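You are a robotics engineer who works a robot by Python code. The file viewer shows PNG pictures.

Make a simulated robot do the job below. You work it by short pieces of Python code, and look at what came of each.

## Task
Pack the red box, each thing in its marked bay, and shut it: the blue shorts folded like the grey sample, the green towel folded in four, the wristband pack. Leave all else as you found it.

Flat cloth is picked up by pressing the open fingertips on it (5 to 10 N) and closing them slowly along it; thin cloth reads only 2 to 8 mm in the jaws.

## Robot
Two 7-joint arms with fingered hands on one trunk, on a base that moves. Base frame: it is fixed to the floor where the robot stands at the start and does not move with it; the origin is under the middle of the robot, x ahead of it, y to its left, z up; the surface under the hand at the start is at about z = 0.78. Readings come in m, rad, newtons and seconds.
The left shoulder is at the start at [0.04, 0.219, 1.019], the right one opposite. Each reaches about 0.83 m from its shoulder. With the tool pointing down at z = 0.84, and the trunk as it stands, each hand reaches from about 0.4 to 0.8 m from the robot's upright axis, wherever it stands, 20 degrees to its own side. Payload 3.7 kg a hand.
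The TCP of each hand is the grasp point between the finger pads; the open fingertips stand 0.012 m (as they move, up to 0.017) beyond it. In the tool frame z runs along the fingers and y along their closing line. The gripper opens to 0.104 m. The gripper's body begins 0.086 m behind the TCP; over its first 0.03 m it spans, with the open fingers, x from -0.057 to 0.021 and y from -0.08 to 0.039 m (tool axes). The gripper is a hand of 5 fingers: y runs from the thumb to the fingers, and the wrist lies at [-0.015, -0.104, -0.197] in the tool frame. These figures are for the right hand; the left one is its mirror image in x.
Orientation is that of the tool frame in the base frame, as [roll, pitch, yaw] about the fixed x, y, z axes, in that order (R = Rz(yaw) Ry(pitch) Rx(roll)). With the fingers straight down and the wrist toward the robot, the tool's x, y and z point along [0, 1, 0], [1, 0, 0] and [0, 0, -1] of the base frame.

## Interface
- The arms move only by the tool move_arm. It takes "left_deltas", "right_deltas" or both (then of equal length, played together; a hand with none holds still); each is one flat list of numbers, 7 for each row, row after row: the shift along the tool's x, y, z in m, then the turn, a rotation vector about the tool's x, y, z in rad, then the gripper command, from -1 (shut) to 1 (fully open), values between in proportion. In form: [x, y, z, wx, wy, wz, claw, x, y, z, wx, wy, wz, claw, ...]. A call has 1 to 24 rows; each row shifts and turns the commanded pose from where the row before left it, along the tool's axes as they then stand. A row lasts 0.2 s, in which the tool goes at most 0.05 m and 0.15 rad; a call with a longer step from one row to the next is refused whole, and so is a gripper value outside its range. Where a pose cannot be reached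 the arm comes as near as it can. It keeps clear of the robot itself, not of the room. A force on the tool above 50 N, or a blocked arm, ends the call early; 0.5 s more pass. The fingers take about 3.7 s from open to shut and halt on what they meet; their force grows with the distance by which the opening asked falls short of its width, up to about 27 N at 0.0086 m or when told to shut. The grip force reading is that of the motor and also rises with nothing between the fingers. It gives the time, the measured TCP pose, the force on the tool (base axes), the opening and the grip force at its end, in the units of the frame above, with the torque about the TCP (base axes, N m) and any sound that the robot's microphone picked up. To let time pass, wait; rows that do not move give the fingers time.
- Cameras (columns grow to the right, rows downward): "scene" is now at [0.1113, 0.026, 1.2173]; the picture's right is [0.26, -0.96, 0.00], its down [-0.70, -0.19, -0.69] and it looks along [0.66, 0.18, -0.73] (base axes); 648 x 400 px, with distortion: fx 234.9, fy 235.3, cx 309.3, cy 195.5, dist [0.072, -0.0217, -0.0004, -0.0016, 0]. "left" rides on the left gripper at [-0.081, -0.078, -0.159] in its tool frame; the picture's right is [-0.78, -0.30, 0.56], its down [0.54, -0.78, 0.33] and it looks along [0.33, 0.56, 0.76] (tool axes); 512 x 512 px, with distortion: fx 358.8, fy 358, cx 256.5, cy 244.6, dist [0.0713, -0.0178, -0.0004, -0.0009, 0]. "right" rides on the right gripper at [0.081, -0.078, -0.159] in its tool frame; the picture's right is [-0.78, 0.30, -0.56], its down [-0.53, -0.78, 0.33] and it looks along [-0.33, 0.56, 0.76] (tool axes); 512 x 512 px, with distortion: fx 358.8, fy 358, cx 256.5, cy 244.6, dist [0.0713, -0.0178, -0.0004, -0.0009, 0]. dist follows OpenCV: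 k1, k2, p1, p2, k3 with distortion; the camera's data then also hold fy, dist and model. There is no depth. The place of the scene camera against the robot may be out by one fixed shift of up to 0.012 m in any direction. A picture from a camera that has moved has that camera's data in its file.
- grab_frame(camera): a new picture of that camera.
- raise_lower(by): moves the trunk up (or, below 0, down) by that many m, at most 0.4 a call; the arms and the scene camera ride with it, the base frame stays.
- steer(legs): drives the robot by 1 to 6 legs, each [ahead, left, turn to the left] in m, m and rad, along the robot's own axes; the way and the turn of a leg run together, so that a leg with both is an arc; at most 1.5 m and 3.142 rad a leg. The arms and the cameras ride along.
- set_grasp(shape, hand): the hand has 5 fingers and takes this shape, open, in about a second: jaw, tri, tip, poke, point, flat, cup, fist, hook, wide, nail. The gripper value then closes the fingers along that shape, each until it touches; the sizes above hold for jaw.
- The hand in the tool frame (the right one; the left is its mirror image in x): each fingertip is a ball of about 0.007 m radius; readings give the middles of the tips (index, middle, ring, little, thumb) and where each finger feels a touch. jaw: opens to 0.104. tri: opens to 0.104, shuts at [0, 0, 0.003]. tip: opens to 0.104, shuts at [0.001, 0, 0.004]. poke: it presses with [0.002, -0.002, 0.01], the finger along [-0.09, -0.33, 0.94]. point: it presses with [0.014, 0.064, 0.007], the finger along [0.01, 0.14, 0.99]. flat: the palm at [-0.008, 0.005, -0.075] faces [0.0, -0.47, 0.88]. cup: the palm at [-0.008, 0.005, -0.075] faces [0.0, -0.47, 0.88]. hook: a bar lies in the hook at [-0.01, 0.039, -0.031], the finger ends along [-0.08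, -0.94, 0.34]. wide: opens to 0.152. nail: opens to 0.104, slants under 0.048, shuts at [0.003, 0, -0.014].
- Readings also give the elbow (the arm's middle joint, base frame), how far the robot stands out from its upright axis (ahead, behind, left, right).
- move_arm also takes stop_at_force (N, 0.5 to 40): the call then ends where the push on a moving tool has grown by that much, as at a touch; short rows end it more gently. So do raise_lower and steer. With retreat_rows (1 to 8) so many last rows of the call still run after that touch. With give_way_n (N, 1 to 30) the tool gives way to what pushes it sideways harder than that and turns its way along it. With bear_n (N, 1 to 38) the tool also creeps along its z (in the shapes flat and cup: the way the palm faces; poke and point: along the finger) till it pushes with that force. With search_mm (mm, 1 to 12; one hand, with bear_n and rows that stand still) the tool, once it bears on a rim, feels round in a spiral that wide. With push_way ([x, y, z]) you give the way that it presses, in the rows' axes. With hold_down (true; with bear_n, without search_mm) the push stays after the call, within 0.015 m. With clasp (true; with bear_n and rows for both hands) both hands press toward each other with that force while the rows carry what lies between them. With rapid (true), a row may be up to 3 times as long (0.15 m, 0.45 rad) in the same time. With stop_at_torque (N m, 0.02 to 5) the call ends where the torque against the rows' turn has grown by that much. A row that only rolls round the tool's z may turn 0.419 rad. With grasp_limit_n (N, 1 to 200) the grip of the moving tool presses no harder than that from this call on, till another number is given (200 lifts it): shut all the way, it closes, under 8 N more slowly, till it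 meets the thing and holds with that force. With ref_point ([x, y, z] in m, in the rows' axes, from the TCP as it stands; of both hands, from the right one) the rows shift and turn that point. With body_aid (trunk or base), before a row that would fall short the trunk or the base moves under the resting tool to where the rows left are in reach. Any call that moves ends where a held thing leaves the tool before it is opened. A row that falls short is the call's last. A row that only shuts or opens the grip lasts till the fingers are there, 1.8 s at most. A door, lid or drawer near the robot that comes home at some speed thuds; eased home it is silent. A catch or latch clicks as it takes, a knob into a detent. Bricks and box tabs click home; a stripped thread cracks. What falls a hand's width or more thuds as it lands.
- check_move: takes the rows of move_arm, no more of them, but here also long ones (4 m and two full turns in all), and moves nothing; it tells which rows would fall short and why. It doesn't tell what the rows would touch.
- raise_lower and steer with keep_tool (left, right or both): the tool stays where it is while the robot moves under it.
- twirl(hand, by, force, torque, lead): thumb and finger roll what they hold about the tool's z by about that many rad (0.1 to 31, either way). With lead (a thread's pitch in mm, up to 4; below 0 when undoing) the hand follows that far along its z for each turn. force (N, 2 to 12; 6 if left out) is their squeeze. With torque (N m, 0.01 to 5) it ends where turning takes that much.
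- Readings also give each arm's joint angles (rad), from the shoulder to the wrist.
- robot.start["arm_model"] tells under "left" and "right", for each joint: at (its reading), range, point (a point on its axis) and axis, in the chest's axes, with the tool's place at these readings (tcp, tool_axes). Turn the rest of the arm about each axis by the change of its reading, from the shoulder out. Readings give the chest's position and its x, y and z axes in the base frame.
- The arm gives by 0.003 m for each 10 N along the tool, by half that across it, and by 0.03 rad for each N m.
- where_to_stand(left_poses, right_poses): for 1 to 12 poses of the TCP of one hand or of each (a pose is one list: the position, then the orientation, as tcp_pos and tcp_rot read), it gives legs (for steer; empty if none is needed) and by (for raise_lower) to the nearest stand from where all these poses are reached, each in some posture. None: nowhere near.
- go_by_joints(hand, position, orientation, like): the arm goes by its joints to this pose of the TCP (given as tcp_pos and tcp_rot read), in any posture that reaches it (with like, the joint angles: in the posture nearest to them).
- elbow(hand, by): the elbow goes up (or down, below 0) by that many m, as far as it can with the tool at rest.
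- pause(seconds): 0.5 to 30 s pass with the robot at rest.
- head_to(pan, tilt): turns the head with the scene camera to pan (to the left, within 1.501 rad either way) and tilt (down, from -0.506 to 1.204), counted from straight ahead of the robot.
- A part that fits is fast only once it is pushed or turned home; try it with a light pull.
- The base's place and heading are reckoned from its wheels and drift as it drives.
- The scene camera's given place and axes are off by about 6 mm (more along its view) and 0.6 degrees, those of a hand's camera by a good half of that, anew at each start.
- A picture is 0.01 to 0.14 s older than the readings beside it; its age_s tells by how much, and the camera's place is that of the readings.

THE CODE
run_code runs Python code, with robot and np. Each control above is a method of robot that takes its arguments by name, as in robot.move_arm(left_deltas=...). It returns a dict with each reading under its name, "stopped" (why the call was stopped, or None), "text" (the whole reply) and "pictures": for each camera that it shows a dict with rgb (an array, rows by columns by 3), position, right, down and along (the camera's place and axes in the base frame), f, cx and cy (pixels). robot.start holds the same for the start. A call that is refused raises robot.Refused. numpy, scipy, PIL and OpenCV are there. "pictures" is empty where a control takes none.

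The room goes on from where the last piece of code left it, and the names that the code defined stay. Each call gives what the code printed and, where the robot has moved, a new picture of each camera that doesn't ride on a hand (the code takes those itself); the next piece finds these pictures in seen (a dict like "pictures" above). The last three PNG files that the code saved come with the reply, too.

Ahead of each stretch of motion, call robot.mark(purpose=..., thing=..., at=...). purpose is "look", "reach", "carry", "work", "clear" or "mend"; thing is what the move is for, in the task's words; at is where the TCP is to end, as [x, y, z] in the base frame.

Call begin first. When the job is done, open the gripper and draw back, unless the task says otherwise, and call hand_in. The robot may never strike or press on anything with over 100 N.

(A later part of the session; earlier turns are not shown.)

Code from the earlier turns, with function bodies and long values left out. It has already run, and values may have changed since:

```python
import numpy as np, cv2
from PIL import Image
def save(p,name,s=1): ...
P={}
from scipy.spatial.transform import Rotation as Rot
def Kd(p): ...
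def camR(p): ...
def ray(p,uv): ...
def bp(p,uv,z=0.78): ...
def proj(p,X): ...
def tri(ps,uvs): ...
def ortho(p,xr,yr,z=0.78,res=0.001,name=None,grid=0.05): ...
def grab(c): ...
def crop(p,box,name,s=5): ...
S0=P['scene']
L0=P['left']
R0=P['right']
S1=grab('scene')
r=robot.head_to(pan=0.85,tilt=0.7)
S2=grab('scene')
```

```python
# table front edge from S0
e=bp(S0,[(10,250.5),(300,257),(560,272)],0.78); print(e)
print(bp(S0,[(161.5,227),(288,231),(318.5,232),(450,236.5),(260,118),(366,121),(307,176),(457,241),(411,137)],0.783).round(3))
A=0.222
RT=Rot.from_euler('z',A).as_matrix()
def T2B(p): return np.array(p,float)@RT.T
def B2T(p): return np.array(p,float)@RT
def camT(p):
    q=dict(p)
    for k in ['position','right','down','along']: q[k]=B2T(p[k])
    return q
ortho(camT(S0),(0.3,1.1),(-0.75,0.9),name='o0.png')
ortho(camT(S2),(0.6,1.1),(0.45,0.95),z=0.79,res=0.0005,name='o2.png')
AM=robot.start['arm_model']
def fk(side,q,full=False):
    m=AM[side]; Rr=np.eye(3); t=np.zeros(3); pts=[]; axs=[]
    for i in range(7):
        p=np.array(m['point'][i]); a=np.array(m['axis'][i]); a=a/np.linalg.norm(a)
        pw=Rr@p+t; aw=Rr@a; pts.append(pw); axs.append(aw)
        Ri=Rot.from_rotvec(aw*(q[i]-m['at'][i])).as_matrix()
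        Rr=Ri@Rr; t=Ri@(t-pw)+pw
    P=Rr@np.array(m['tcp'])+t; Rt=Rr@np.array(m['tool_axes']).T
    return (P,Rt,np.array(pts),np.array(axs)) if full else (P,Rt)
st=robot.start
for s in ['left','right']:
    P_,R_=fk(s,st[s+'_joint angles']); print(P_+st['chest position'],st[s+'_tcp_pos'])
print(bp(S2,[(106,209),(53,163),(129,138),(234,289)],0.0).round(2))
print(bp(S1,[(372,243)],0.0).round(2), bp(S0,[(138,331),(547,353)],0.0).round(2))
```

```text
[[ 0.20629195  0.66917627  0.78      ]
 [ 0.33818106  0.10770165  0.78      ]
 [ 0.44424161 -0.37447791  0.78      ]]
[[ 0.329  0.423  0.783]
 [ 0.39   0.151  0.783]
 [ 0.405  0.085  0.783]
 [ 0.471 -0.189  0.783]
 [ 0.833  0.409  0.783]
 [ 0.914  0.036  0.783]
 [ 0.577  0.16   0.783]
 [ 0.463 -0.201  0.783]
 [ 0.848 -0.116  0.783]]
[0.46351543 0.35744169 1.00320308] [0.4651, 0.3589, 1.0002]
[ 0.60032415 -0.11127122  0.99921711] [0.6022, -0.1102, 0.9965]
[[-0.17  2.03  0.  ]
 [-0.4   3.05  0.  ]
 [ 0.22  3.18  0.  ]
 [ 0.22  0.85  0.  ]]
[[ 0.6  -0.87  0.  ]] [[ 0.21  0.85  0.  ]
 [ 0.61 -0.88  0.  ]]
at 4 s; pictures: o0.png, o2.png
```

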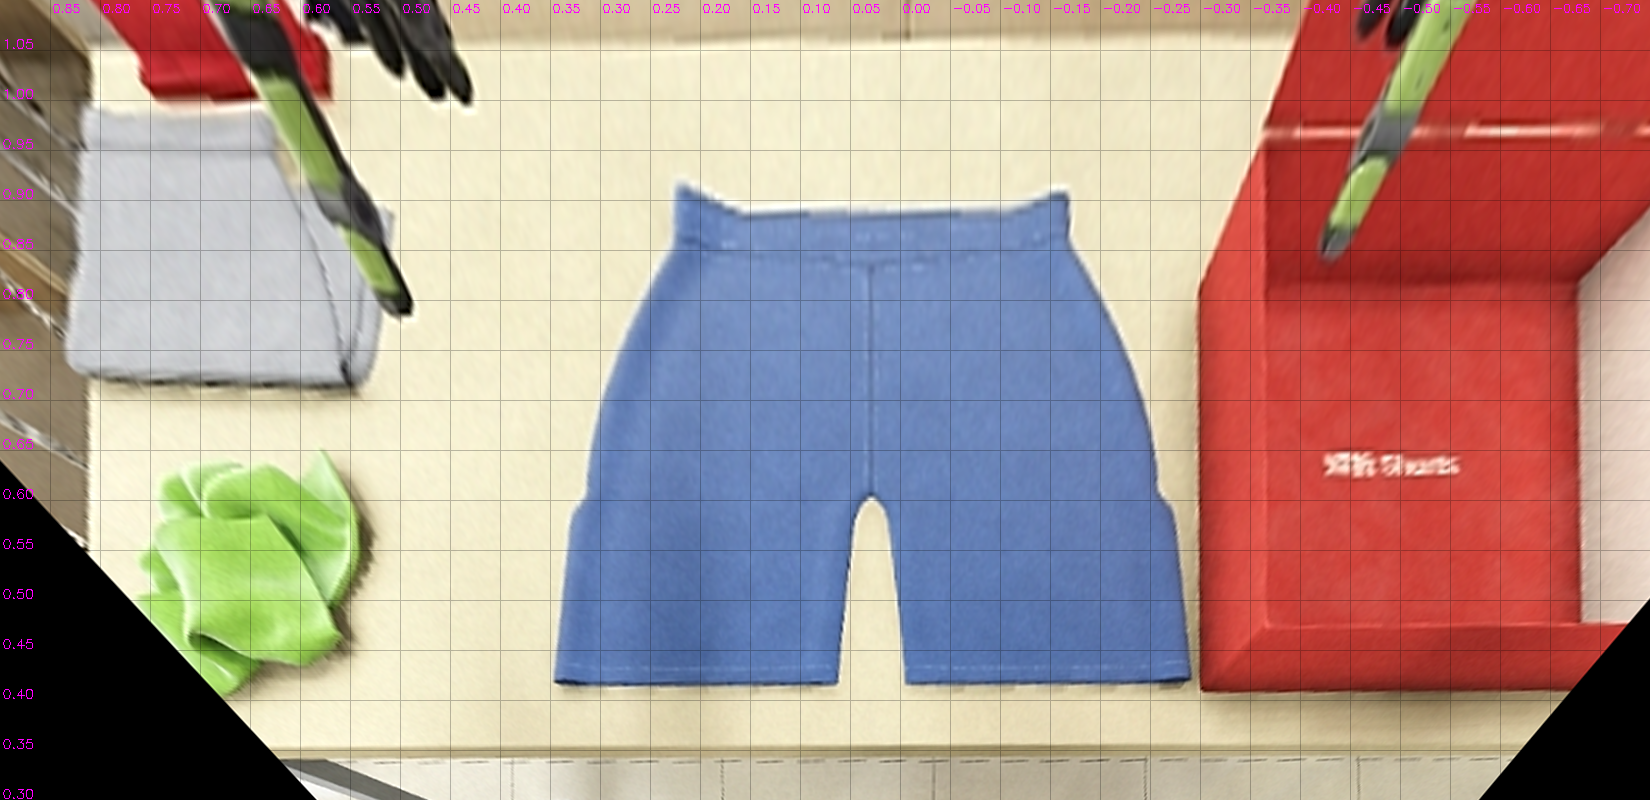

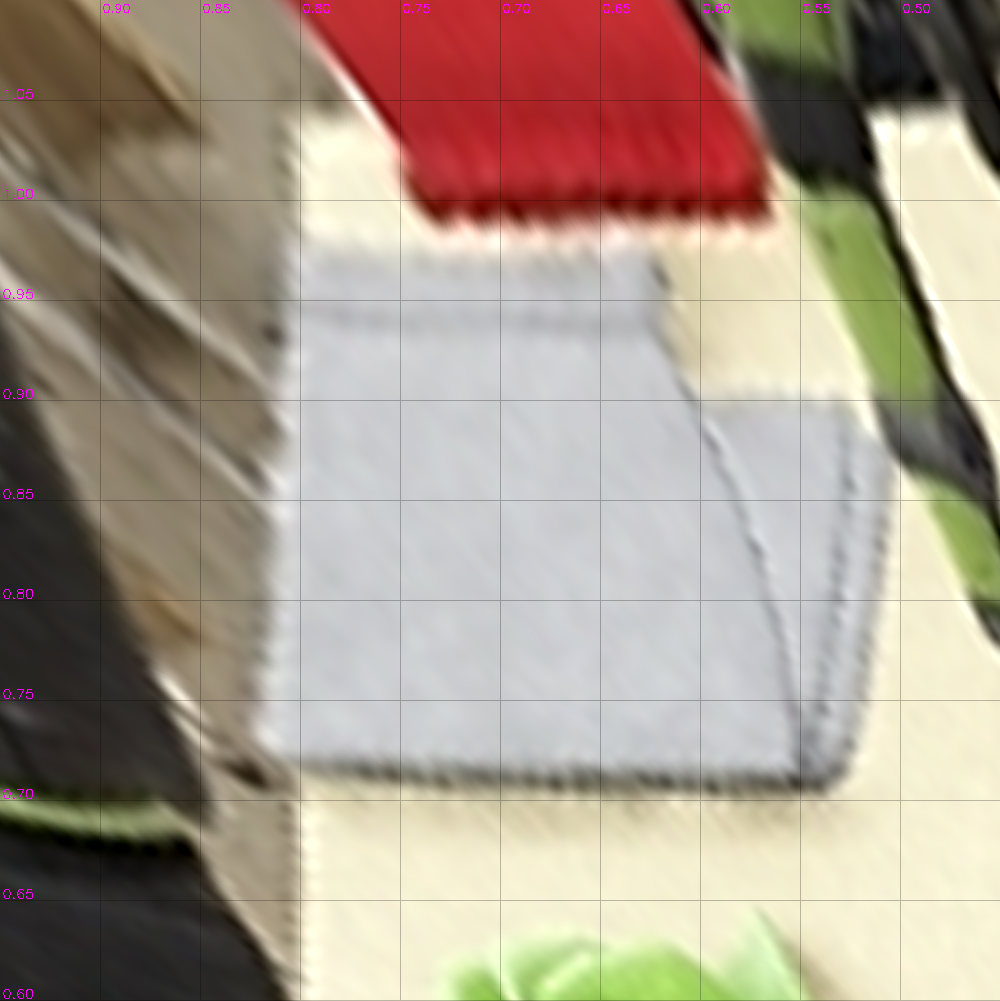

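```python
from scipy.interpolate import CubicSpline, PchipInterpolator
from scipy.spatial.transform import Slerp
ST=dict(r)
def upd(r):
    global ST
    for k,v in r.items():
        if k not in('pictures',): ST[k]=v
    return r
def pose(s):  # in table frame
    return B2T(ST[s+'_tcp_pos']), RT.T@Rot.from_euler('xyz',ST[s+'_tcp_rot']).as_matrix()
def down(psi,fwd=0,side=0):
    # psi: heading (deg) of thumb->fingers in table frame; fwd: z tilts toward y; side: z tilts toward +x
    p=np.radians(psi); R=np.array([[-np.sin(p),np.cos(p),0],[np.cos(p),np.sin(p),0],[0,0,-1]]).T
    return R@Rot.from_euler('y',np.radians(side)).as_matrix()@Rot.from_euler('x',-np.radians(fwd)).as_matrix()
GR={'left':1.0,'right':1.0}
def gcmd(gap): return float(np.clip(2*gap/0.104-1,-1,1))
def dense(s,wps,M=600,knots=None):
    p0,R0_=pose(s); Ps=[p0];Rs=[R0_];Gs=[GR[s]]
    for w in wps:
        Ps.append(np.array(w[0],float) if w[0] is not None else Ps[-1]); Rs.append(w[1] if len(w)>1 and w[1] is not None else Rs[-1]); Gs.append(w[2] if len(w)>2 and w[2] is not None else Gs[-1])
    Ps=np.array(Ps); RR=Rot.from_matrix(np.array(Rs))
    d=[max(np.linalg.norm(Ps[i+1]-Ps[i]),(RR[i].inv()*RR[i+1]).magnitude()/3,1e-4) for i in range(len(Ps)-1)]
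    return Ps,RR,np.array(Gs),np.array(d)
def plan(W,v=0.04,w=0.12,ease=True,nmin=1):
    D={s:dense(s,W[s]) for s in W}
    same=len(set(len(W[s]) for s in W))==1
    F={}
    for s in W:
        Ps,RR,Gs,d=D[s]
        if same: d=np.max([D[k][3] for k in W],0)
        kn=np.r_[0,np.cumsum(d)]/d.sum(); kn[-1]=1
        F[s]=(PchipInterpolator(kn,Ps) if len(Ps)>2 else (lambda t,Ps=Ps:Ps[0]+np.outer(t,Ps[1]-Ps[0])),Slerp(kn,RR),kn,Gs)
    for N in range(nmin,300):
        t=np.linspace(0,1,N+1)
        if ease and N>=4:
            wts=np.ones(N); wts[0]=0.5; wts[-1]=0.4
            if N>=8: wts[0]=0.35; wts[1]=0.75; wts[-2]=0.7; wts[-1]=0.3
            t=np.r_[0,np.cumsum(wts)]/wts.sum(); t[-1]=1
        out={};ok=True
        for s in W:
            fp,fr,kn,Gs=F[s]; P_=fp(t); R_=fr(t); G=np.interp(t,kn,Gs)
            dp=R_[:-1].inv().apply(np.diff(P_,axis=0)); dr=(R_[:-1].inv()*R_[1:]).as_rotvec()
            if np.linalg.norm(dp,axis=1).max()>v or np.linalg.norm(dr,axis=1).max()>w: ok=False;break
            out[s]=np.c_[dp,dr,G[1:]]
        if ok: return out
def show(r=None):
    for s in ['left','right']:
        p,R=pose(s); print(s,'T',p.round(4),'psi %.1f'%np.degrees(np.arctan2(R[1,1],R[0,1])),'z',R[:,2].round(2),'F',np.round(B2T(ST[s+'_ft_force']),1),'gap',ST[s+'_finger_gap'],'gf',ST[s+'_grip_force'],'q',np.round(ST[s+'_joint angles'],2),'el',B2T(ST[s+'_elbow']).round(2))
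    b=ST['robot x, y, heading']; print('base T',B2T([b[0],b[1],0])[:2].round(3),'h %.1f'%np.degrees(b[2]-A),'chest z',ST['chest position'][2],'t',ST['t'],'stopped',ST['stopped'])
def go(left=None,right=None,v=0.04,w=0.12,ease=True,nmin=1,check=False,hold=0,**kw):
    W={k:x for k,x in (('left',left),('right',right)) if x is not None}
    rows=plan(W,v,w,ease,nmin); N=len(next(iter(rows.values())))
    if check:
        k=int(np.ceil(N/24)); rr=plan(W,v*k,w*k,ease) if k>1 else rows
        r=robot.check_move(**{s+'_deltas':rr[s].ravel().tolist() for s in rr}); print(N,'rows;',r['text']); return r
    if hold:
        for s in rows: rows[s]=np.r_[rows[s],np.tile(np.r_[np.zeros(6),rows[s][-1,6]],(hold,1))]
        N+=hold
    k=int(np.ceil(N/24)); n=int(np.ceil(N/k))
    for i in range(0,N,n):
        r=upd(robot.move_arm(**{s+'_deltas':rows[s][i:i+n].ravel().tolist() for s in rows},**kw))
        for s in rows: GR[s]=float(rows[s][min(i+n,N)-1,6])
        if r['stopped']: print('STOPPED',r['stopped']); break
    return r
def mark(purpose,thing,atT=None):
    if atT is None: robot.mark(purpose=purpose,thing=thing)
    else: robot.mark(purpose=purpose,thing=thing,at=T2B(atT).round(3).tolist())
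def gT(c): return camT(grab(c))
show()
tgt=[((0.626,0.544,0.92),down(40,20))]
go(left=tgt,check=True)
mark('look','grey sample',tgt[0][0])
r=go(left=tgt); print(r['text']); show()
L1=gT('left'); save(L1,'l1.png',2.5)
```

```text
left T [0.533  0.2476 1.0003] psi -12.7 z [ 0.  0. -1.] F [-0.1  0.1  0. ] gap 0.1037 gf 0.0 q [ 1.42  1.18 -0.75  1.86  1.32 -1.71  0.55] el [0.28 0.46 1.01]
right T [ 0.5634 -0.2404  0.9964] psi -13.1 z [-0. -0. -1.] F [-0.1  0.1 -0.1] gap 0.1037 gf 0.0 q [ 1.7   0.42 -1.18  1.37 -2.06  1.62 -2.3 ] el [ 0.25 -0.4   1.07]
base T [ 0.002 -0.   ] h -12.4 chest z 1.0186 t 3.5 stopped None
11 rows; every row is in reach
left fingertips at the last pose, as now bent (base frame): [[0.528, 0.708, 0.939], [0.516, 0.72, 0.938], [0.502, 0.73, 0.942], [0.484, 0.731, 0.959], [0.457, 0.624, 0.9]]
t: 6.8
left_tcp_pos: [0.4896, 0.6677, 0.9219]
left_tcp_rot: [2.789, 0.002, 2.487]
left_ft_force: [0.4, -0.2, -0.3]
left_torque: [0.05, 0.03, 0.06]
left_finger_gap: 0.1037
left_grip_force: 0.2
left_shape: jaw
left_fingertips: [[-0.0051, 0.0586, 0.0031], [0.0115, 0.0587, 0.0045], [0.0276, 0.0599, 0.0003], [0.043, 0.0571, -0.0187], [-0.0005, -0.0586, 0.0021]]
left_joint angles: [1.056, 1.463, -0.824, 1.525, 0.684, -1.211, 1.011]
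left_elbow: [0.089, 0.5331, 1.0069]
right_tcp_pos: [0.6025, -0.1105, 0.9965]
right_tcp_rot: [-3.14, 0.003, 1.565]
right_ft_force: [0.0, 0.0, -0.2]
right_torque: [0.0, -0.02, -0.01]
right_finger_gap: 0.1037
right_grip_force: 0.1
right_shape: jaw
right_fingertips: [[0.0056, 0.0582, 0.0034], [-0.011, 0.0591, 0.0044], [-0.0285, 0.06, -0.0004], [-0.0424, 0.0569, -0.0189], [-0.0001, -0.0595, 0.0015]]
right_joint angles: [1.703, 0.424, -1.183, 1.37, -2.061, 1.623, -2.297]
right_elbow: [0.3329, -0.3329, 1.0661]
left joints allow a turn about the tool's z of: [1.745, -1.745]
trunk travel left (down, up): [-0.256, 0.215]
robot x, y, heading: [0.0021, 0.0001, 0.005]
stands out: [0.68, 0.42, 0.75, 0.41]
chest position: [0.0015, 0.002, 1.0186]
chest axes: [[1.0, 0.0, -0.0014], [0.0, 1.0, -0.0018], [0.0014, 0.0018, 1.0]]
head pan, tilt: [0.85, 0.698]
left T [0.6246 0.5435 0.9219] psi 39.8 z [ 0.27  0.22 -0.94] F [ 0.3 -0.3 -0.3] gap 0.1037 gf 0.2 q [ 1.06  1.46 -0.82  1.52  0.68 -1.21  1.01] el [0.2  0.5  1.01]
right T [ 0.5634 -0.2404  0.9965] psi -13.1 z [-0. -0. -1.] F [ 0.   0.  -0.2] gap 0.1037 gf 0.1 q [ 1.7   0.42 -1.18  1.37 -2.06  1.62 -2.3 ] el [ 0.25 -0.4   1.07]
base T [ 0.002 -0.   ] h -12.4 chest z 1.0186 t 6.8 stopped None
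at 7 s; pictures: scene, l1.png
```

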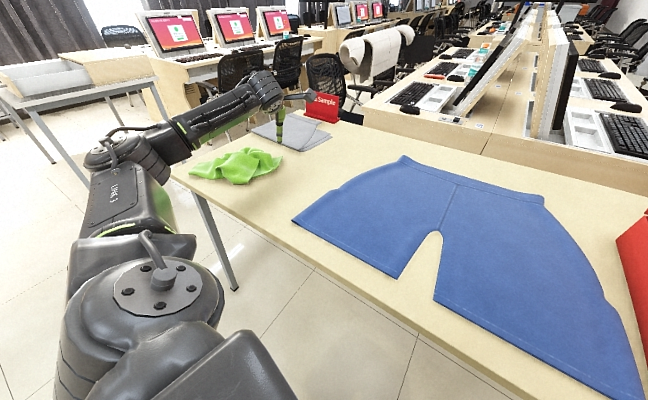

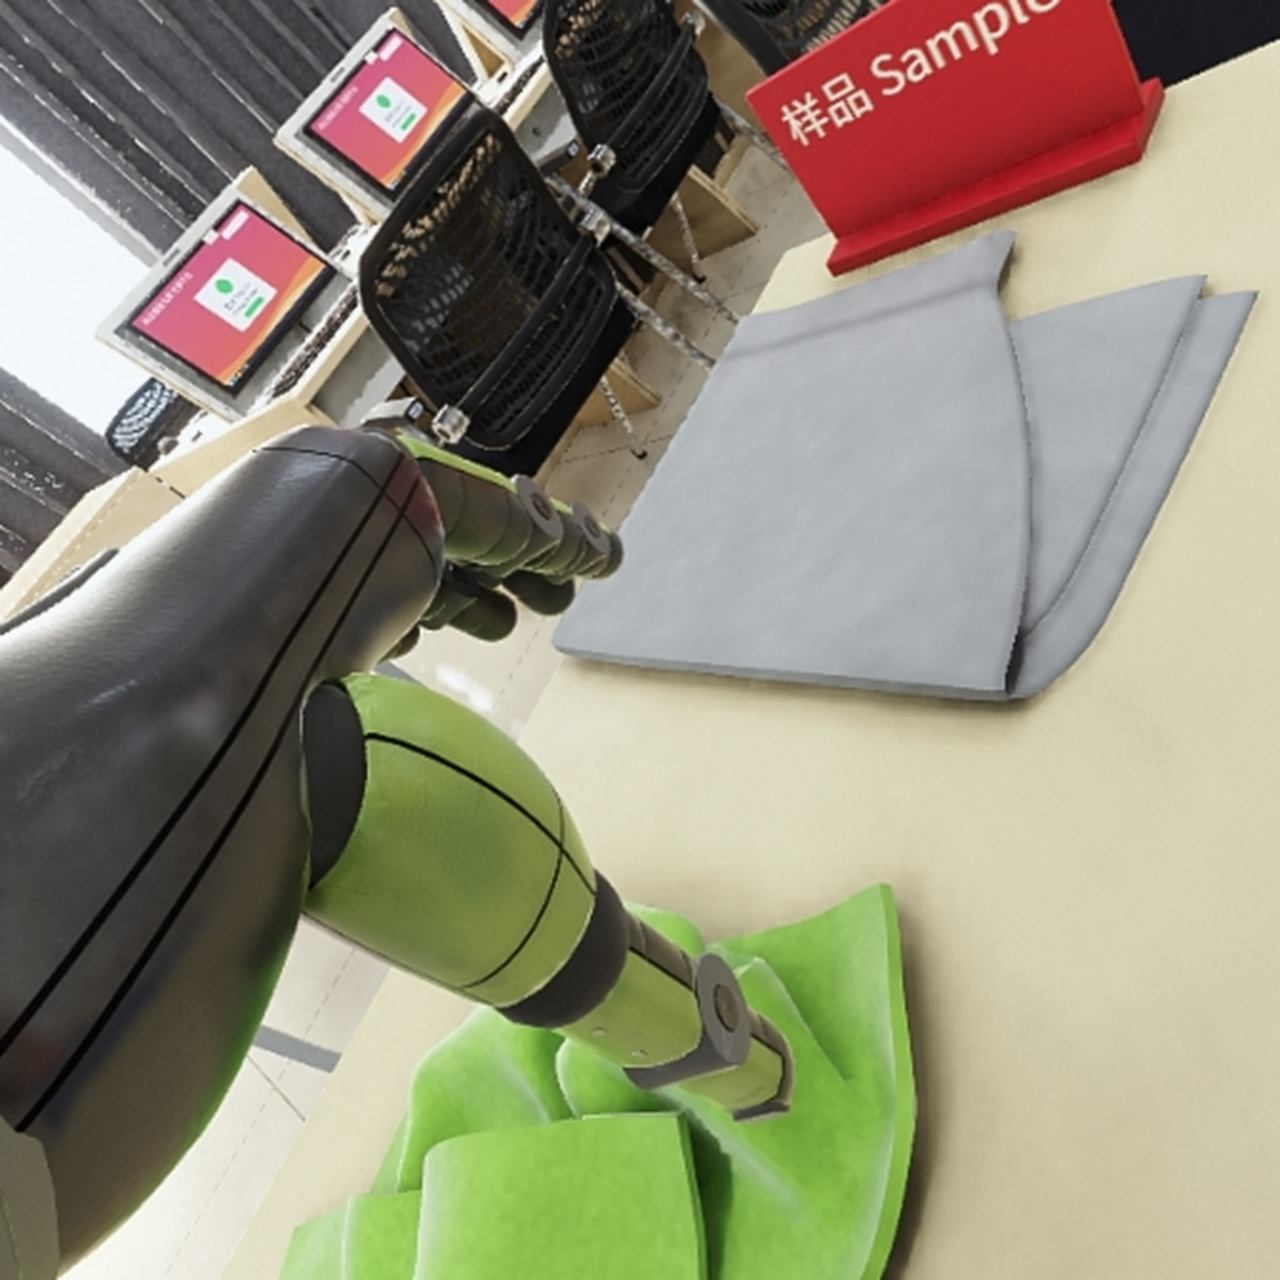

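```python
def avg(c,n=6):
    ps=[gT(c) for _ in range(n)]; p=dict(ps[0]); p['rgb']=np.mean([q['rgb'] for q in ps],0).round().astype(np.uint8); return p
L1=avg('left')
im=L1['rgb'][70:300,330:512].astype(float); im=np.clip((im-60)*1.7,0,255).astype(np.uint8)
Image.fromarray(im).resize((182*6,230*6),Image.LANCZOS).save('c1.png')
S3=avg('scene'); S2T=camT(S2); S0T=camT(S0)
ortho(L1,(0.6,1.1),(0.45,0.95),z=0.79,res=0.0005,name='o2.png')
for nm,a,b in [('waist R',(1015/2.5,233/2.5),(200+1092/9,75+428/9)),('near R',(1007/2.5,690/2.5),(200+890/9,75+668/9)),('near L',(556/2.5,643/2.5),(200+462/9,75+492/9)),('hem up',(1205/2.5,276/2.5),(200+1168/9,75+527/9)),('waist L',(742/2.5,317/2.5),(200+815/9,75+343/9)),('towel c1',(885/2.5,884/2.5),(200+745/9,75+730/9)),('towel c2',(682/2.5,1113/2.5),(200+530/9,75+760/9))]:
    X,e=tri([L1,S2T],[np.array(a)-0.5,np.array(b)-0.5]); print(nm,X.round(3),np.round(e,4))
```

```text
waist R [1.01  0.639 0.778] [0.0086 0.0086]
near R [0.734 0.562 0.78 ] [0.0033 0.0033]
near L [0.755 0.852 0.775] [0.0026 0.0026]
hem up [0.912 0.531 0.791] [0.0084 0.0084]
waist L [1.242 1.038 0.66 ] [0.0057 0.0057]
towel c1 [0.657 0.58  0.78 ] [0.0008 0.0008]
towel c2 [0.567 0.609 0.8  ] [0.0008 0.0008]
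at 7 s; pictures: c1.png, o2.png
```

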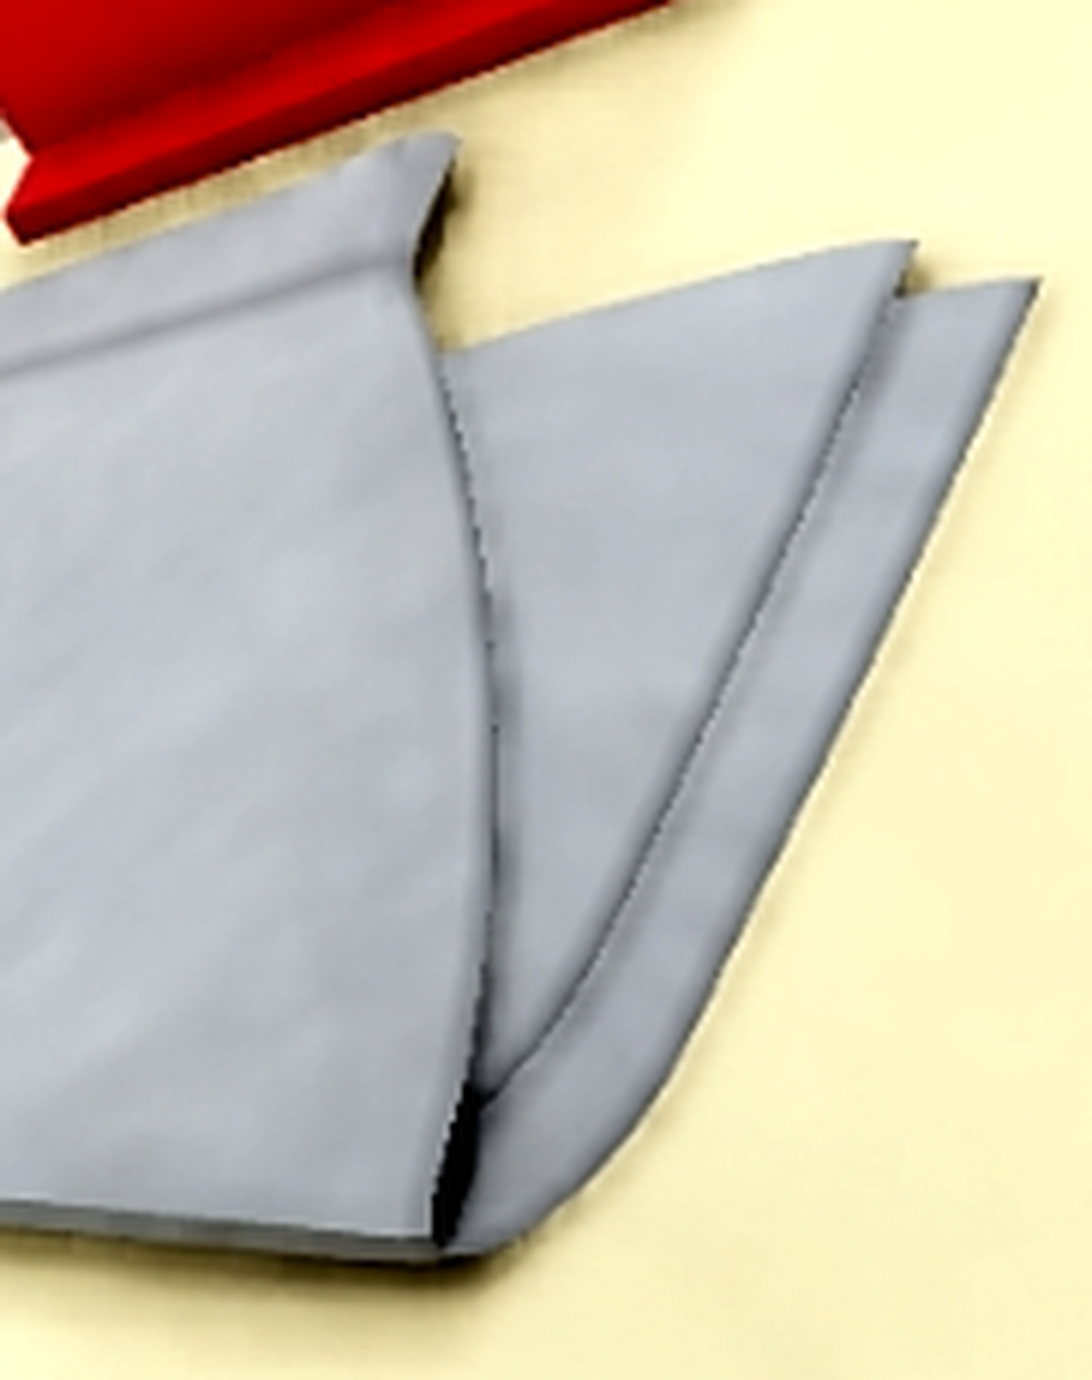

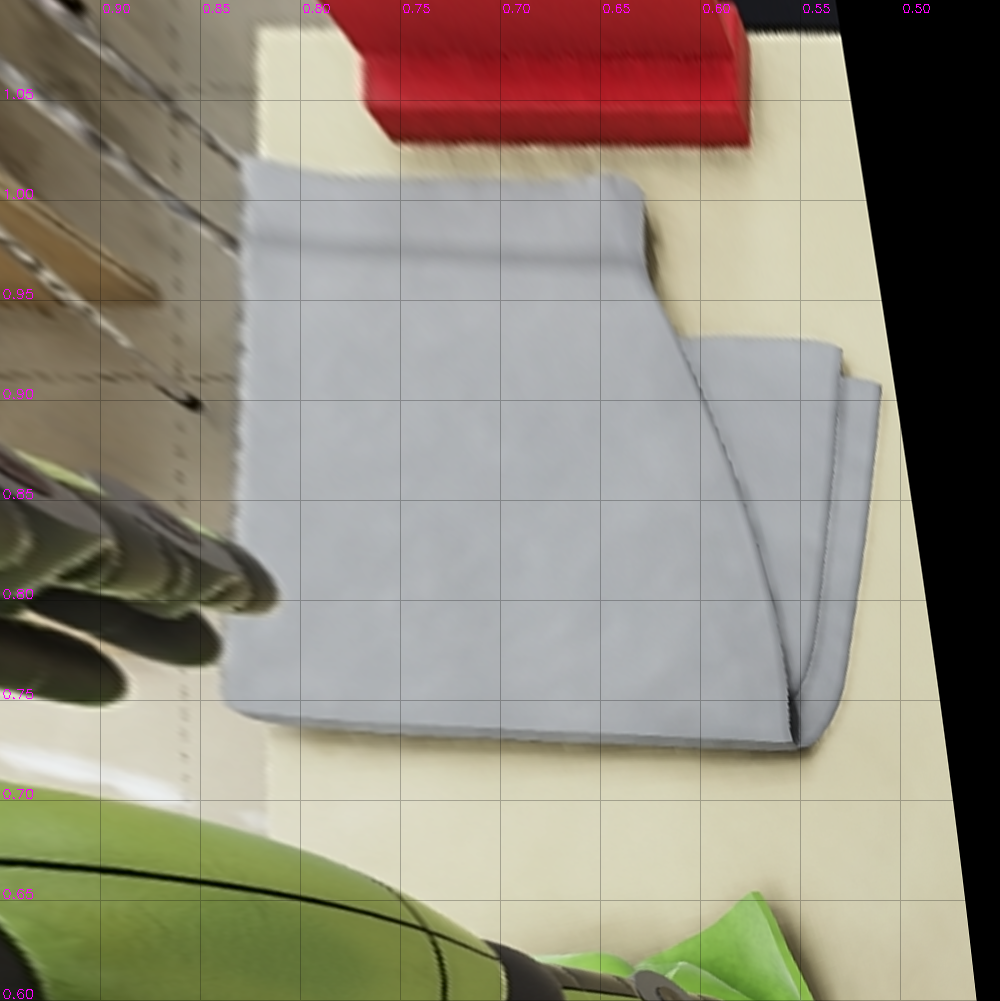

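```python
mark('look','blue shorts')
upd(robot.head_to(pan=0.15,tilt=1.1))
S4=avg('scene'); save(S4,'s4.png',2)
L0T=camT(L0); R0T=camT(R0)
print('crotch',tri([S0T,L0T],[(307,175.3),(1002/2-.5,291/2-.5)]))
print('waist L',tri([S0T,L0T],[(259.5,117.5),(468/2-.5,288/2-.5)]))
print('waist R',tri([S0T,R0T],[(366,121),(303/2-.5,168/2-.5)]))
print('seam top',tri([S0T,L0T],[(310.3,130.5),(706/2-.5,130/2-.5)]))
print('notch R',tri([S0T,R0T],[(412,176.5),(323/2-.5,625/2-.5)]))
print('box back L bottom',tri([S0T,R0T],[(410.7,136.5),(451/2-.5,360/2-.5)]))
print('box back L top',tri([S0T,R0T],[(417.5,114),(515/2-.5,301/2-.5)]))
ortho(R0T,(0.4,1.05),(-0.45,0.15),res=0.00065,name='o1.png')
ortho(L0T,(0.35,1.0),(-0.1,0.5),res=0.00065,name='o2.png')
```

```text
crotch (array([0.6147209 , 0.02779182, 0.77381693]), [0.003381031642869905, 0.00338103164286992])
waist L (array([0.93602211, 0.22235903, 0.77162194]), [0.005948571984914936, 0.005948571984914997])
waist R (array([ 0.90330269, -0.17078221,  0.77919611]), [0.0035856584712325263, 0.003585658471232498])
seam top (array([0.84550005, 0.02787302, 0.77849346]), [0.005342083640252061, 0.0053420836402519375])
notch R (array([ 0.60815183, -0.25719418,  0.78304989]), [0.0006687292656668074, 0.0006687292656668428])
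box back L bottom (array([ 0.81250542, -0.30312905,  0.7780227 ]), [0.00023026231709396793, 0.00023026231709412443])
box back L top (array([ 0.81317584, -0.30159033,  0.85590929]), [0.0024815554925220005, 0.0024815554925218617])
at 8 s; pictures: scene, s4.png, o1.png, o2.png
```

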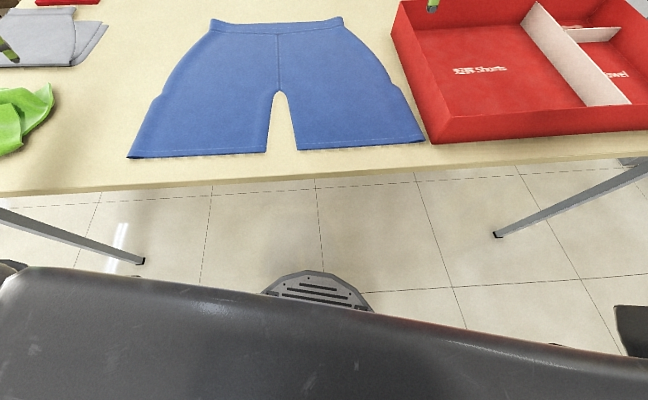

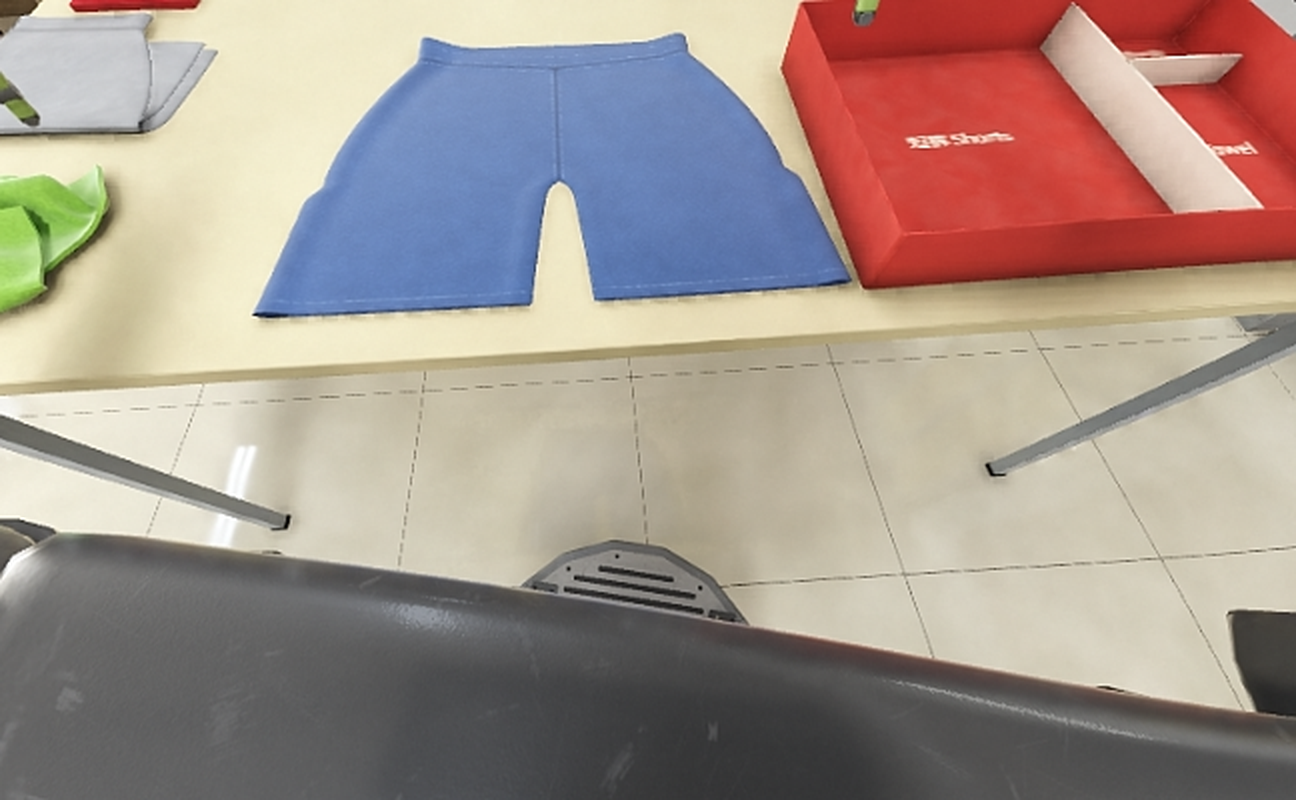

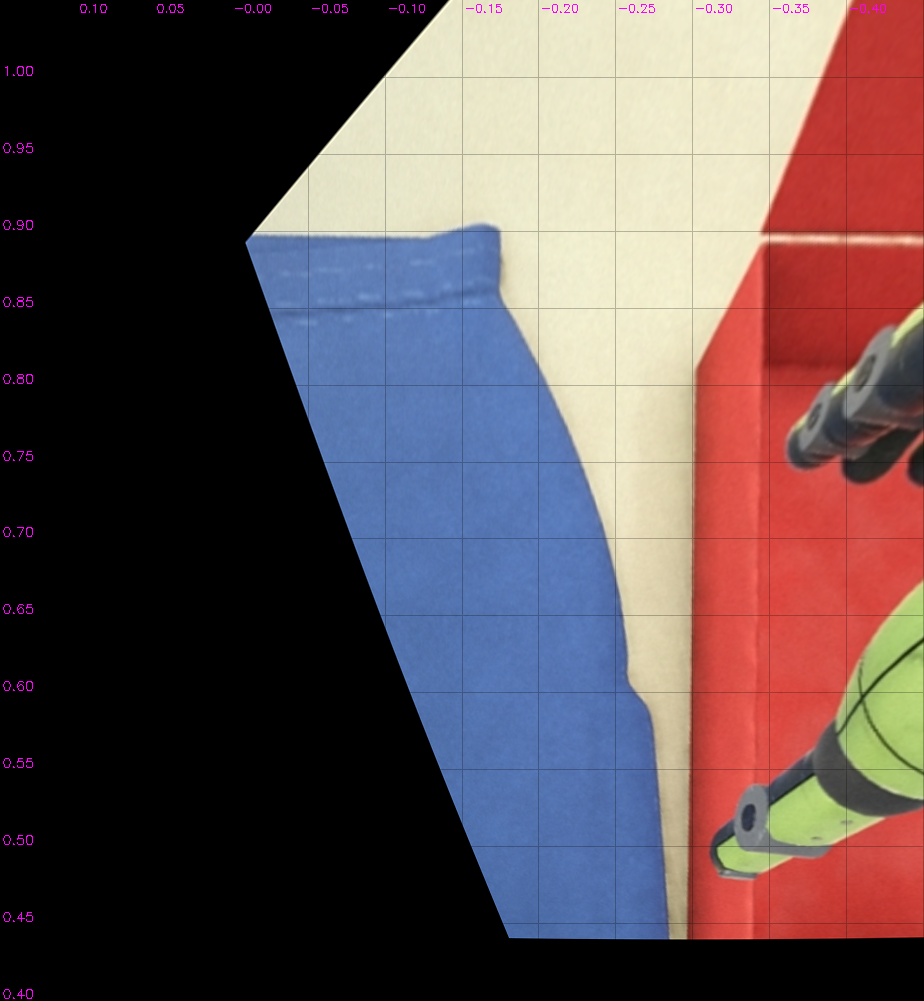

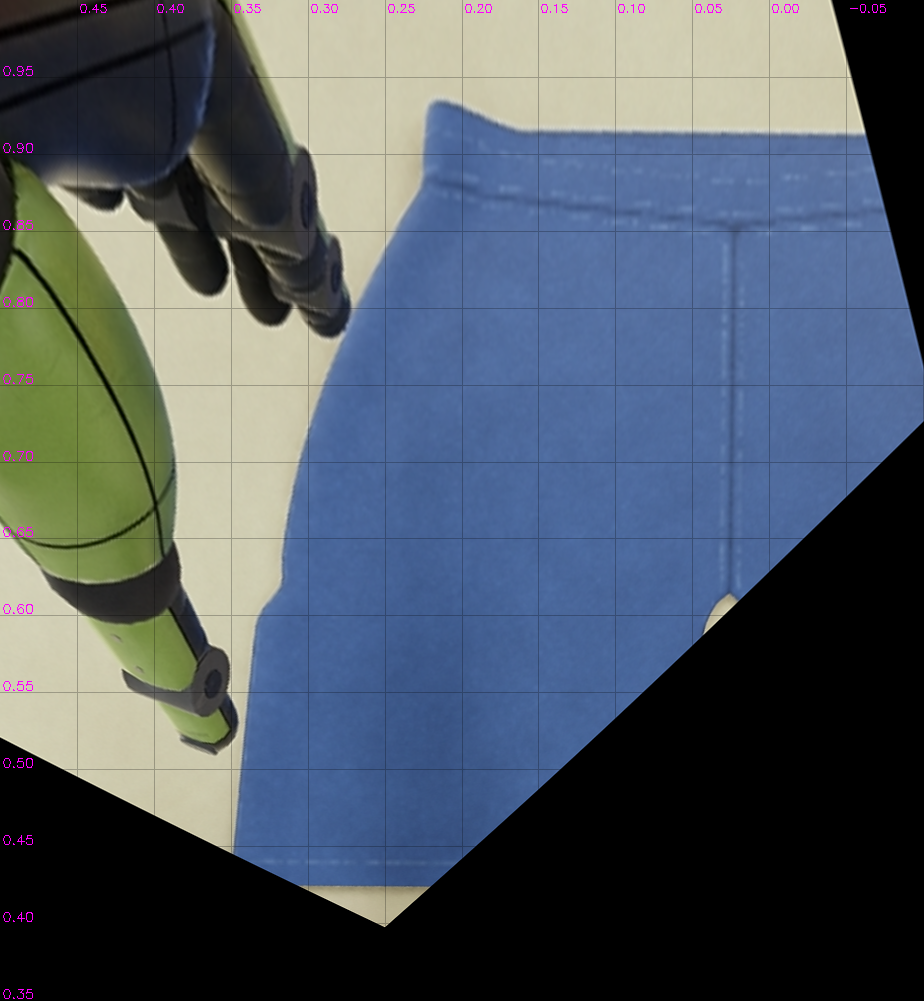

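```python
def baseT():
    b=ST['robot x, y, heading']; p=B2T([b[0],b[1],0]); return np.array([p[0],p[1],np.degrees(b[2]-A)])
def Rz(d): return Rot.from_euler('z',d,degrees=True).as_matrix()
def emul(stand,wps,dz=0):
    b=baseT(); Rr=Rz(b[2]-stand[2])
    return [(Rr@(np.array(w[0])-[stand[0],stand[1],dz])+[b[0],b[1],0],Rr@w[1]) for w in wps]
def rows_abs(s,wps):
    p,R=pose(s); out=[]
    for w in wps:
        out.append(np.r_[R.T@(np.array(w[0])-p),Rot.from_matrix(R.T@w[1]).as_rotvec(),GR[s]]); p=np.array(w[0]);R=w[1]
    return np.array(out)
def chk(stand=None,dz=0,left=None,right=None,verbose=True):
    kw={}
    for s,w in (('left',left),('right',right)):
        if w is not None: kw[s+'_deltas']=rows_abs(s,emul(stand,w,dz) if stand is not None else w).ravel().tolist()
    try: t=robot.check_move(**kw)['text']
    except robot.Refused as e: t='REFUSED '+str(e)
    t='\n'.join(l for l in t.split('\n') if 'fingertips at' not in l)
    if verbose: print(stand,t)
    return t
def wristd(s,stand,p,R,cz=1.0186):
    w=np.array(p)+R@np.array([0.015 if s=='left' else -0.015,-0.104,-0.197])
    sh=Rz(stand[2])@np.array([0.04,0.219 if s=='left' else -0.219,0])+[stand[0],stand[1],cz]
    return np.linalg.norm(w-sh).round(3), (Rz(-stand[2])@(w-[stand[0],stand[1],0])).round(2)
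for stand in [(0.15,-0.33,25),(0.15,-0.4,30),(0.13,-0.35,35),(0.15,-0.25,20)]:
  for pl,pr in [(-20,20),(0,25)]:
    Lw=[((0.5,-0.1,1.0),down(pl)),((0.455,-0.265,0.9),down(pl)),((0.455,-0.265,0.79),down(pl)),((0.455,-0.2,0.97),down(pl)),((0.455,-0.07,1.06),down(pl))]
    Rw=[((0.75,-0.2,1.0),down(pr)),((0.86,-0.145,0.9),down(pr)),((0.86,-0.145,0.79),down(pr)),((0.86,-0.1,0.89),down(pr)),((0.86,-0.03,0.93),down(pr))]
    print(pl,pr,wristd('left',stand,*Lw[2]),wristd('right',stand,*Rw[2]),wristd('right',stand,*Rw[4]))
    chk(stand,left=Lw,right=Rw)
```

```text
-20 20 (np.float64(0.289), array([0.24, 0.01, 0.99])) (np.float64(0.583), array([ 0.62, -0.14,  0.99])) (np.float64(0.661), array([ 0.67, -0.03,  1.13]))
(0.15, -0.33, 25) right hand would fall short: row 5 (row 5: the arm is stretched; short by 0.082 m and 0.0 rad; no clear posture reaches the last pose from here; it does with the base 0.1 m ahead and 0.0 to the left; with body_aid the robot looks for a place from which the rows are in reach)
0 25 (np.float64(0.292), array([ 0.22, -0.01,  0.99])) (np.float64(0.583), array([ 0.62, -0.15,  0.99])) (np.float64(0.659), array([ 0.67, -0.04,  1.13]))
(0.15, -0.33, 25) right hand would fall short: row 5 (row 5: the arm is stretched; short by 0.081 m and 0.0 rad; no clear posture reaches the last pose from here; it does with the base 0.1 m ahead and 0.0 to the left; with body_aid the robot looks for a place from which the rows are in reach)
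-20 20 (np.float64(0.29), array([0.28, 0.05, 0.99])) (np.float64(0.605), array([ 0.64, -0.13,  0.99])) (np.float64(0.69), array([ 0.69, -0.03,  1.13]))
(0.15, -0.4, 30) right hand would fall short: row 4, 5 (row 4: joint 4 at its end (1 is at the shoulder); short by 0.083 m and 0.0 rad; no clear posture reaches the last pose from here; it does with the base 0.2 m ahead and 0.0 to the left; with body_aid the robot looks for a place from which the rows are in reach)
0 25 (np.float64(0.284), array([0.25, 0.03, 0.99])) (np.float64(0.603), array([ 0.64, -0.14,  0.99])) (np.float64(0.687), array([ 0.69, -0.04,  1.13]))
(0.15, -0.4, 30) right hand would fall short: row 4, 5 (row 4: the arm is stretched; short by 0.077 m and 0.0 rad; no clear posture reaches the last pose from here; it does with the base 0.2 m ahead and 0.0 to the left; with body_aid the robot looks for a place from which the rows are in reach)
-20 20 (np.float64(0.334), array([ 0.27, -0.02,  0.99])) (np.float64(0.572), array([ 0.61, -0.24,  0.99])) (np.float64(0.651), array([ 0.68, -0.14,  1.13]))
(0.13, -0.35, 35) right hand would fall short: row 5 (row 5: the arm is stretched; short by 0.065 m and 0.0 rad; no clear posture reaches the last pose from here; it does with the base 0.1 m ahead and 0.0 to the left; it does with the tool turned by [0.262, -0.454, 0.0] rad about the base axes; with body_aid the robot looks for a place from which the rows are in reach)
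0 25 (np.float64(0.332), array([ 0.24, -0.04,  0.99])) (np.float64(0.572), array([ 0.61, -0.25,  0.99])) (np.float64(0.649), array([ 0.68, -0.15,  1.13]))
(0.13, -0.35, 35) right hand would fall short: row 5 (row 5: joint 4 at its end (1 is at the shoulder); short by 0.062 m and 0.0 rad; no clear posture reaches the last pose from here; it does with the base 0.1 m ahead and 0.0 to the left; it does with the tool turned by [0.297, -0.419, 0.0] rad about the base axes; with body_aid the robot looks for a place from which the rows are in reach)
-20 20 (np.float64(0.312), array([ 0.21, -0.04,  0.99])) (np.float64(0.563), array([ 0.6 , -0.16,  0.99])) (np.float64(0.631), array([ 0.64, -0.05,  1.13]))
(0.15, -0.25, 20) right hand would fall short: row 5 (row 5: the arm is stretched; short by 0.036 m and 0.0 rad; no clear posture reaches the last pose from here; it does with the base 0.1 m ahead and 0.0 to the left; it does with the tool turned by [0.367, -0.367, 0.0] rad about the base axes; with body_aid the robot looks for a place from which the rows are in reach)
0 25 (np.float64(0.326), array([ 0.19, -0.07,  0.99])) (np.float64(0.564), array([ 0.6 , -0.17,  0.99])) (np.float64(0.63), array([ 0.64, -0.06,  1.13]))
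(0.15, -0.25, 20) right hand would fall short: row 5 (row 5: the arm is stretched; short by 0.036 m and 0.0 rad; no clear posture reaches the last pose from here; it does with the base 0.1 m ahead and 0.0 to the left; it does with the tool turned by [0.401, -0.332, 0.0] rad about the base axes; with body_aid the robot looks for a place from which the rows are in reach)
at 8 s; pictures: scene
```

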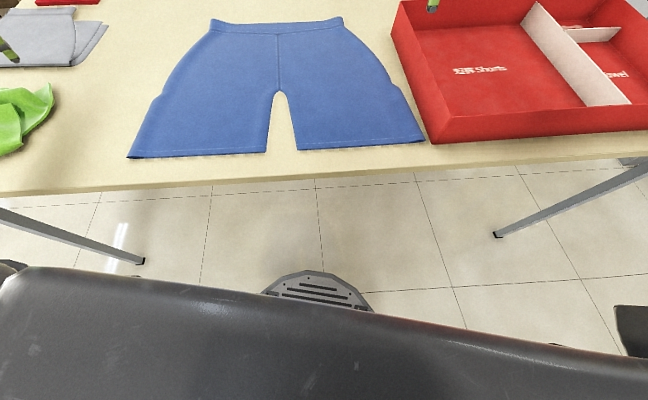

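```python
def leg_to(st,frm=None):
    b=baseT() if frm is None else np.array(frm,float); d=Rz(-b[2])@np.array([st[0]-b[0],st[1]-b[1],0]); th=np.radians((st[2]-b[2]+180)%360-180)
    k=1 if abs(th)<1e-6 else (th/2)/np.sin(th/2)
    d=Rz(-np.degrees(th)/2)@d*k
    return [float(d[0]),float(d[1]),float(th)]
st1=(0.15,-0.27,20)
lg=leg_to(st1); print(lg)
mark('reach','blue shorts',(0.75,-0.17,1.0))
r=upd(robot.steer(legs=[lg])); show(); print(r['stands out'])
S5=avg('scene'); R1=avg('right')
ortho(S5,(0.3,1.05),(-0.7,0.6),name='o0.png'); ortho(R1,(0.55,1.05),(-0.45,0.2),res=0.00065,name='o1.png')
```

```text
[0.13156479588884568, -0.28256618572039116, 0.5660658503988656]
left T [0.3728 0.5271 0.9223] psi 72.8 z [ 0.1   0.33 -0.94] F [ 0.1  0.2 -0.2] gap 0.1037 gf 0.0 q [ 1.06  1.46 -0.82  1.52  0.68 -1.21  1.01] el [0.04 0.26 1.01]
right T [ 0.7473 -0.1638  0.996 ] psi 19.9 z [-0. -0. -1.] F [-0.2 -0.2  0.1] gap 0.1037 gf 0.1 q [ 1.7   0.43 -1.18  1.37 -2.06  1.62 -2.3 ] el [ 0.57 -0.47  1.07]
base T [ 0.145 -0.27 ] h 20.2 chest z 1.0185 t 10.8 stopped None
[0.68, 0.42, 0.74, 0.41]
at 11 s; pictures: scene, o0.png, o1.png
```

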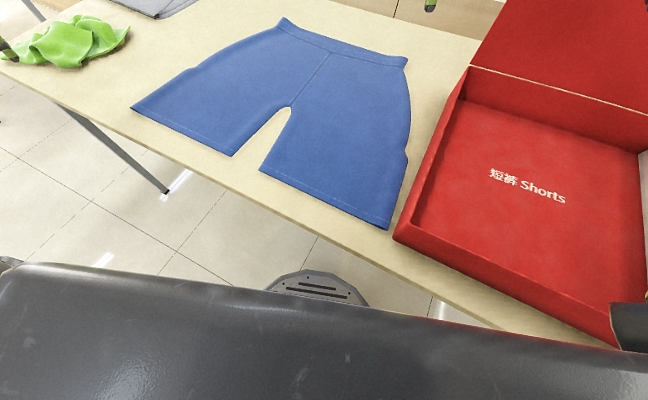

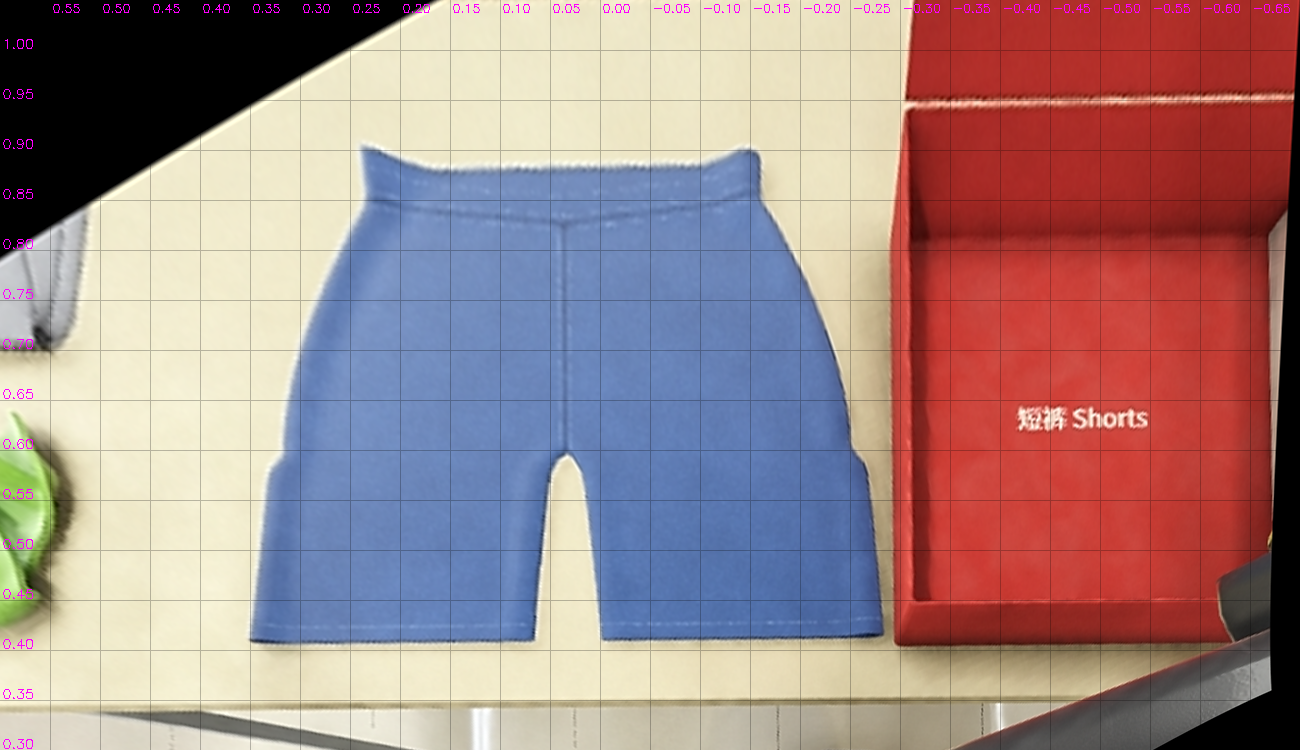

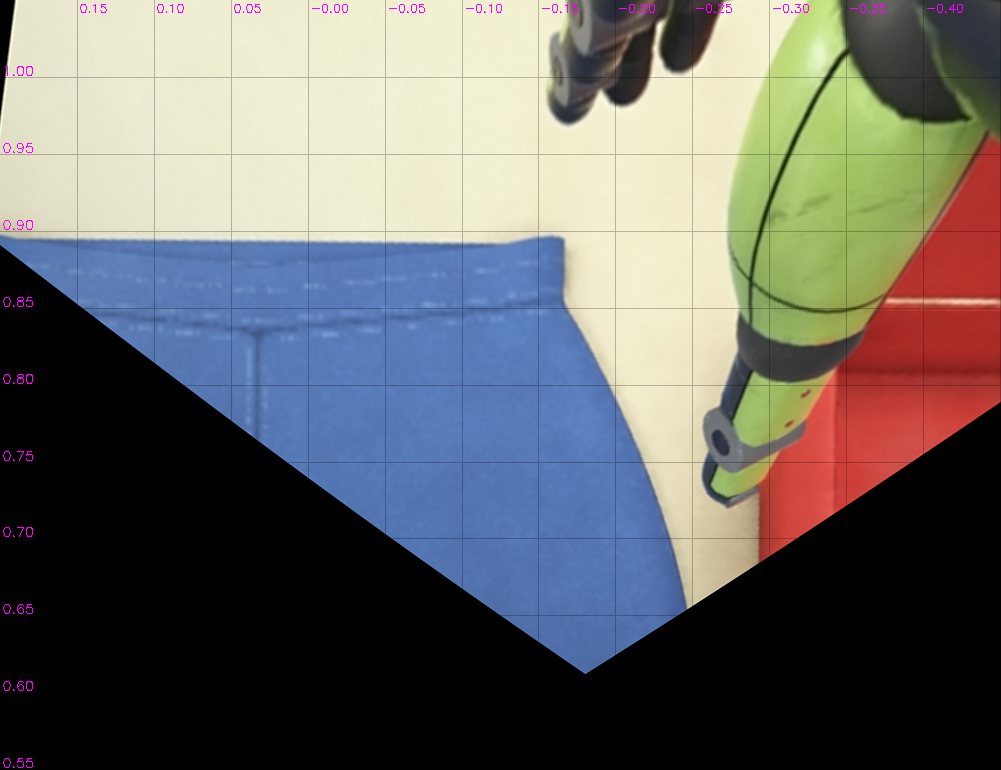

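```python
g5=gcmd(0.05)
Lw=[((0.47,0.2,0.95),down(35,5),0.6),((0.47,-0.14,0.93),down(3),0.1),((0.452,-0.255,0.875),down(0),g5)]
Rw=[((0.78,-0.16,0.955),down(20),0.6),((0.825,-0.152,0.90),down(20),0.1),((0.845,-0.148,0.85),down(20),g5)]
go(left=Lw,right=Rw,check=True)
```

```text
23 rows; every row is in reach
left fingertips at the last pose, as now bent (base frame): [[0.555, -0.142, 0.87], [0.552, -0.125, 0.869], [0.549, -0.108, 0.873], [0.543, -0.094, 0.892], [0.439, -0.162, 0.871]]
right fingertips at the last pose, as now bent (base frame): [[0.902, 0.077, 0.848], [0.912, 0.063, 0.847], [0.921, 0.049, 0.851], [0.928, 0.035, 0.87], [0.807, 0.009, 0.849]]
at 11 s; pictures: scene
```

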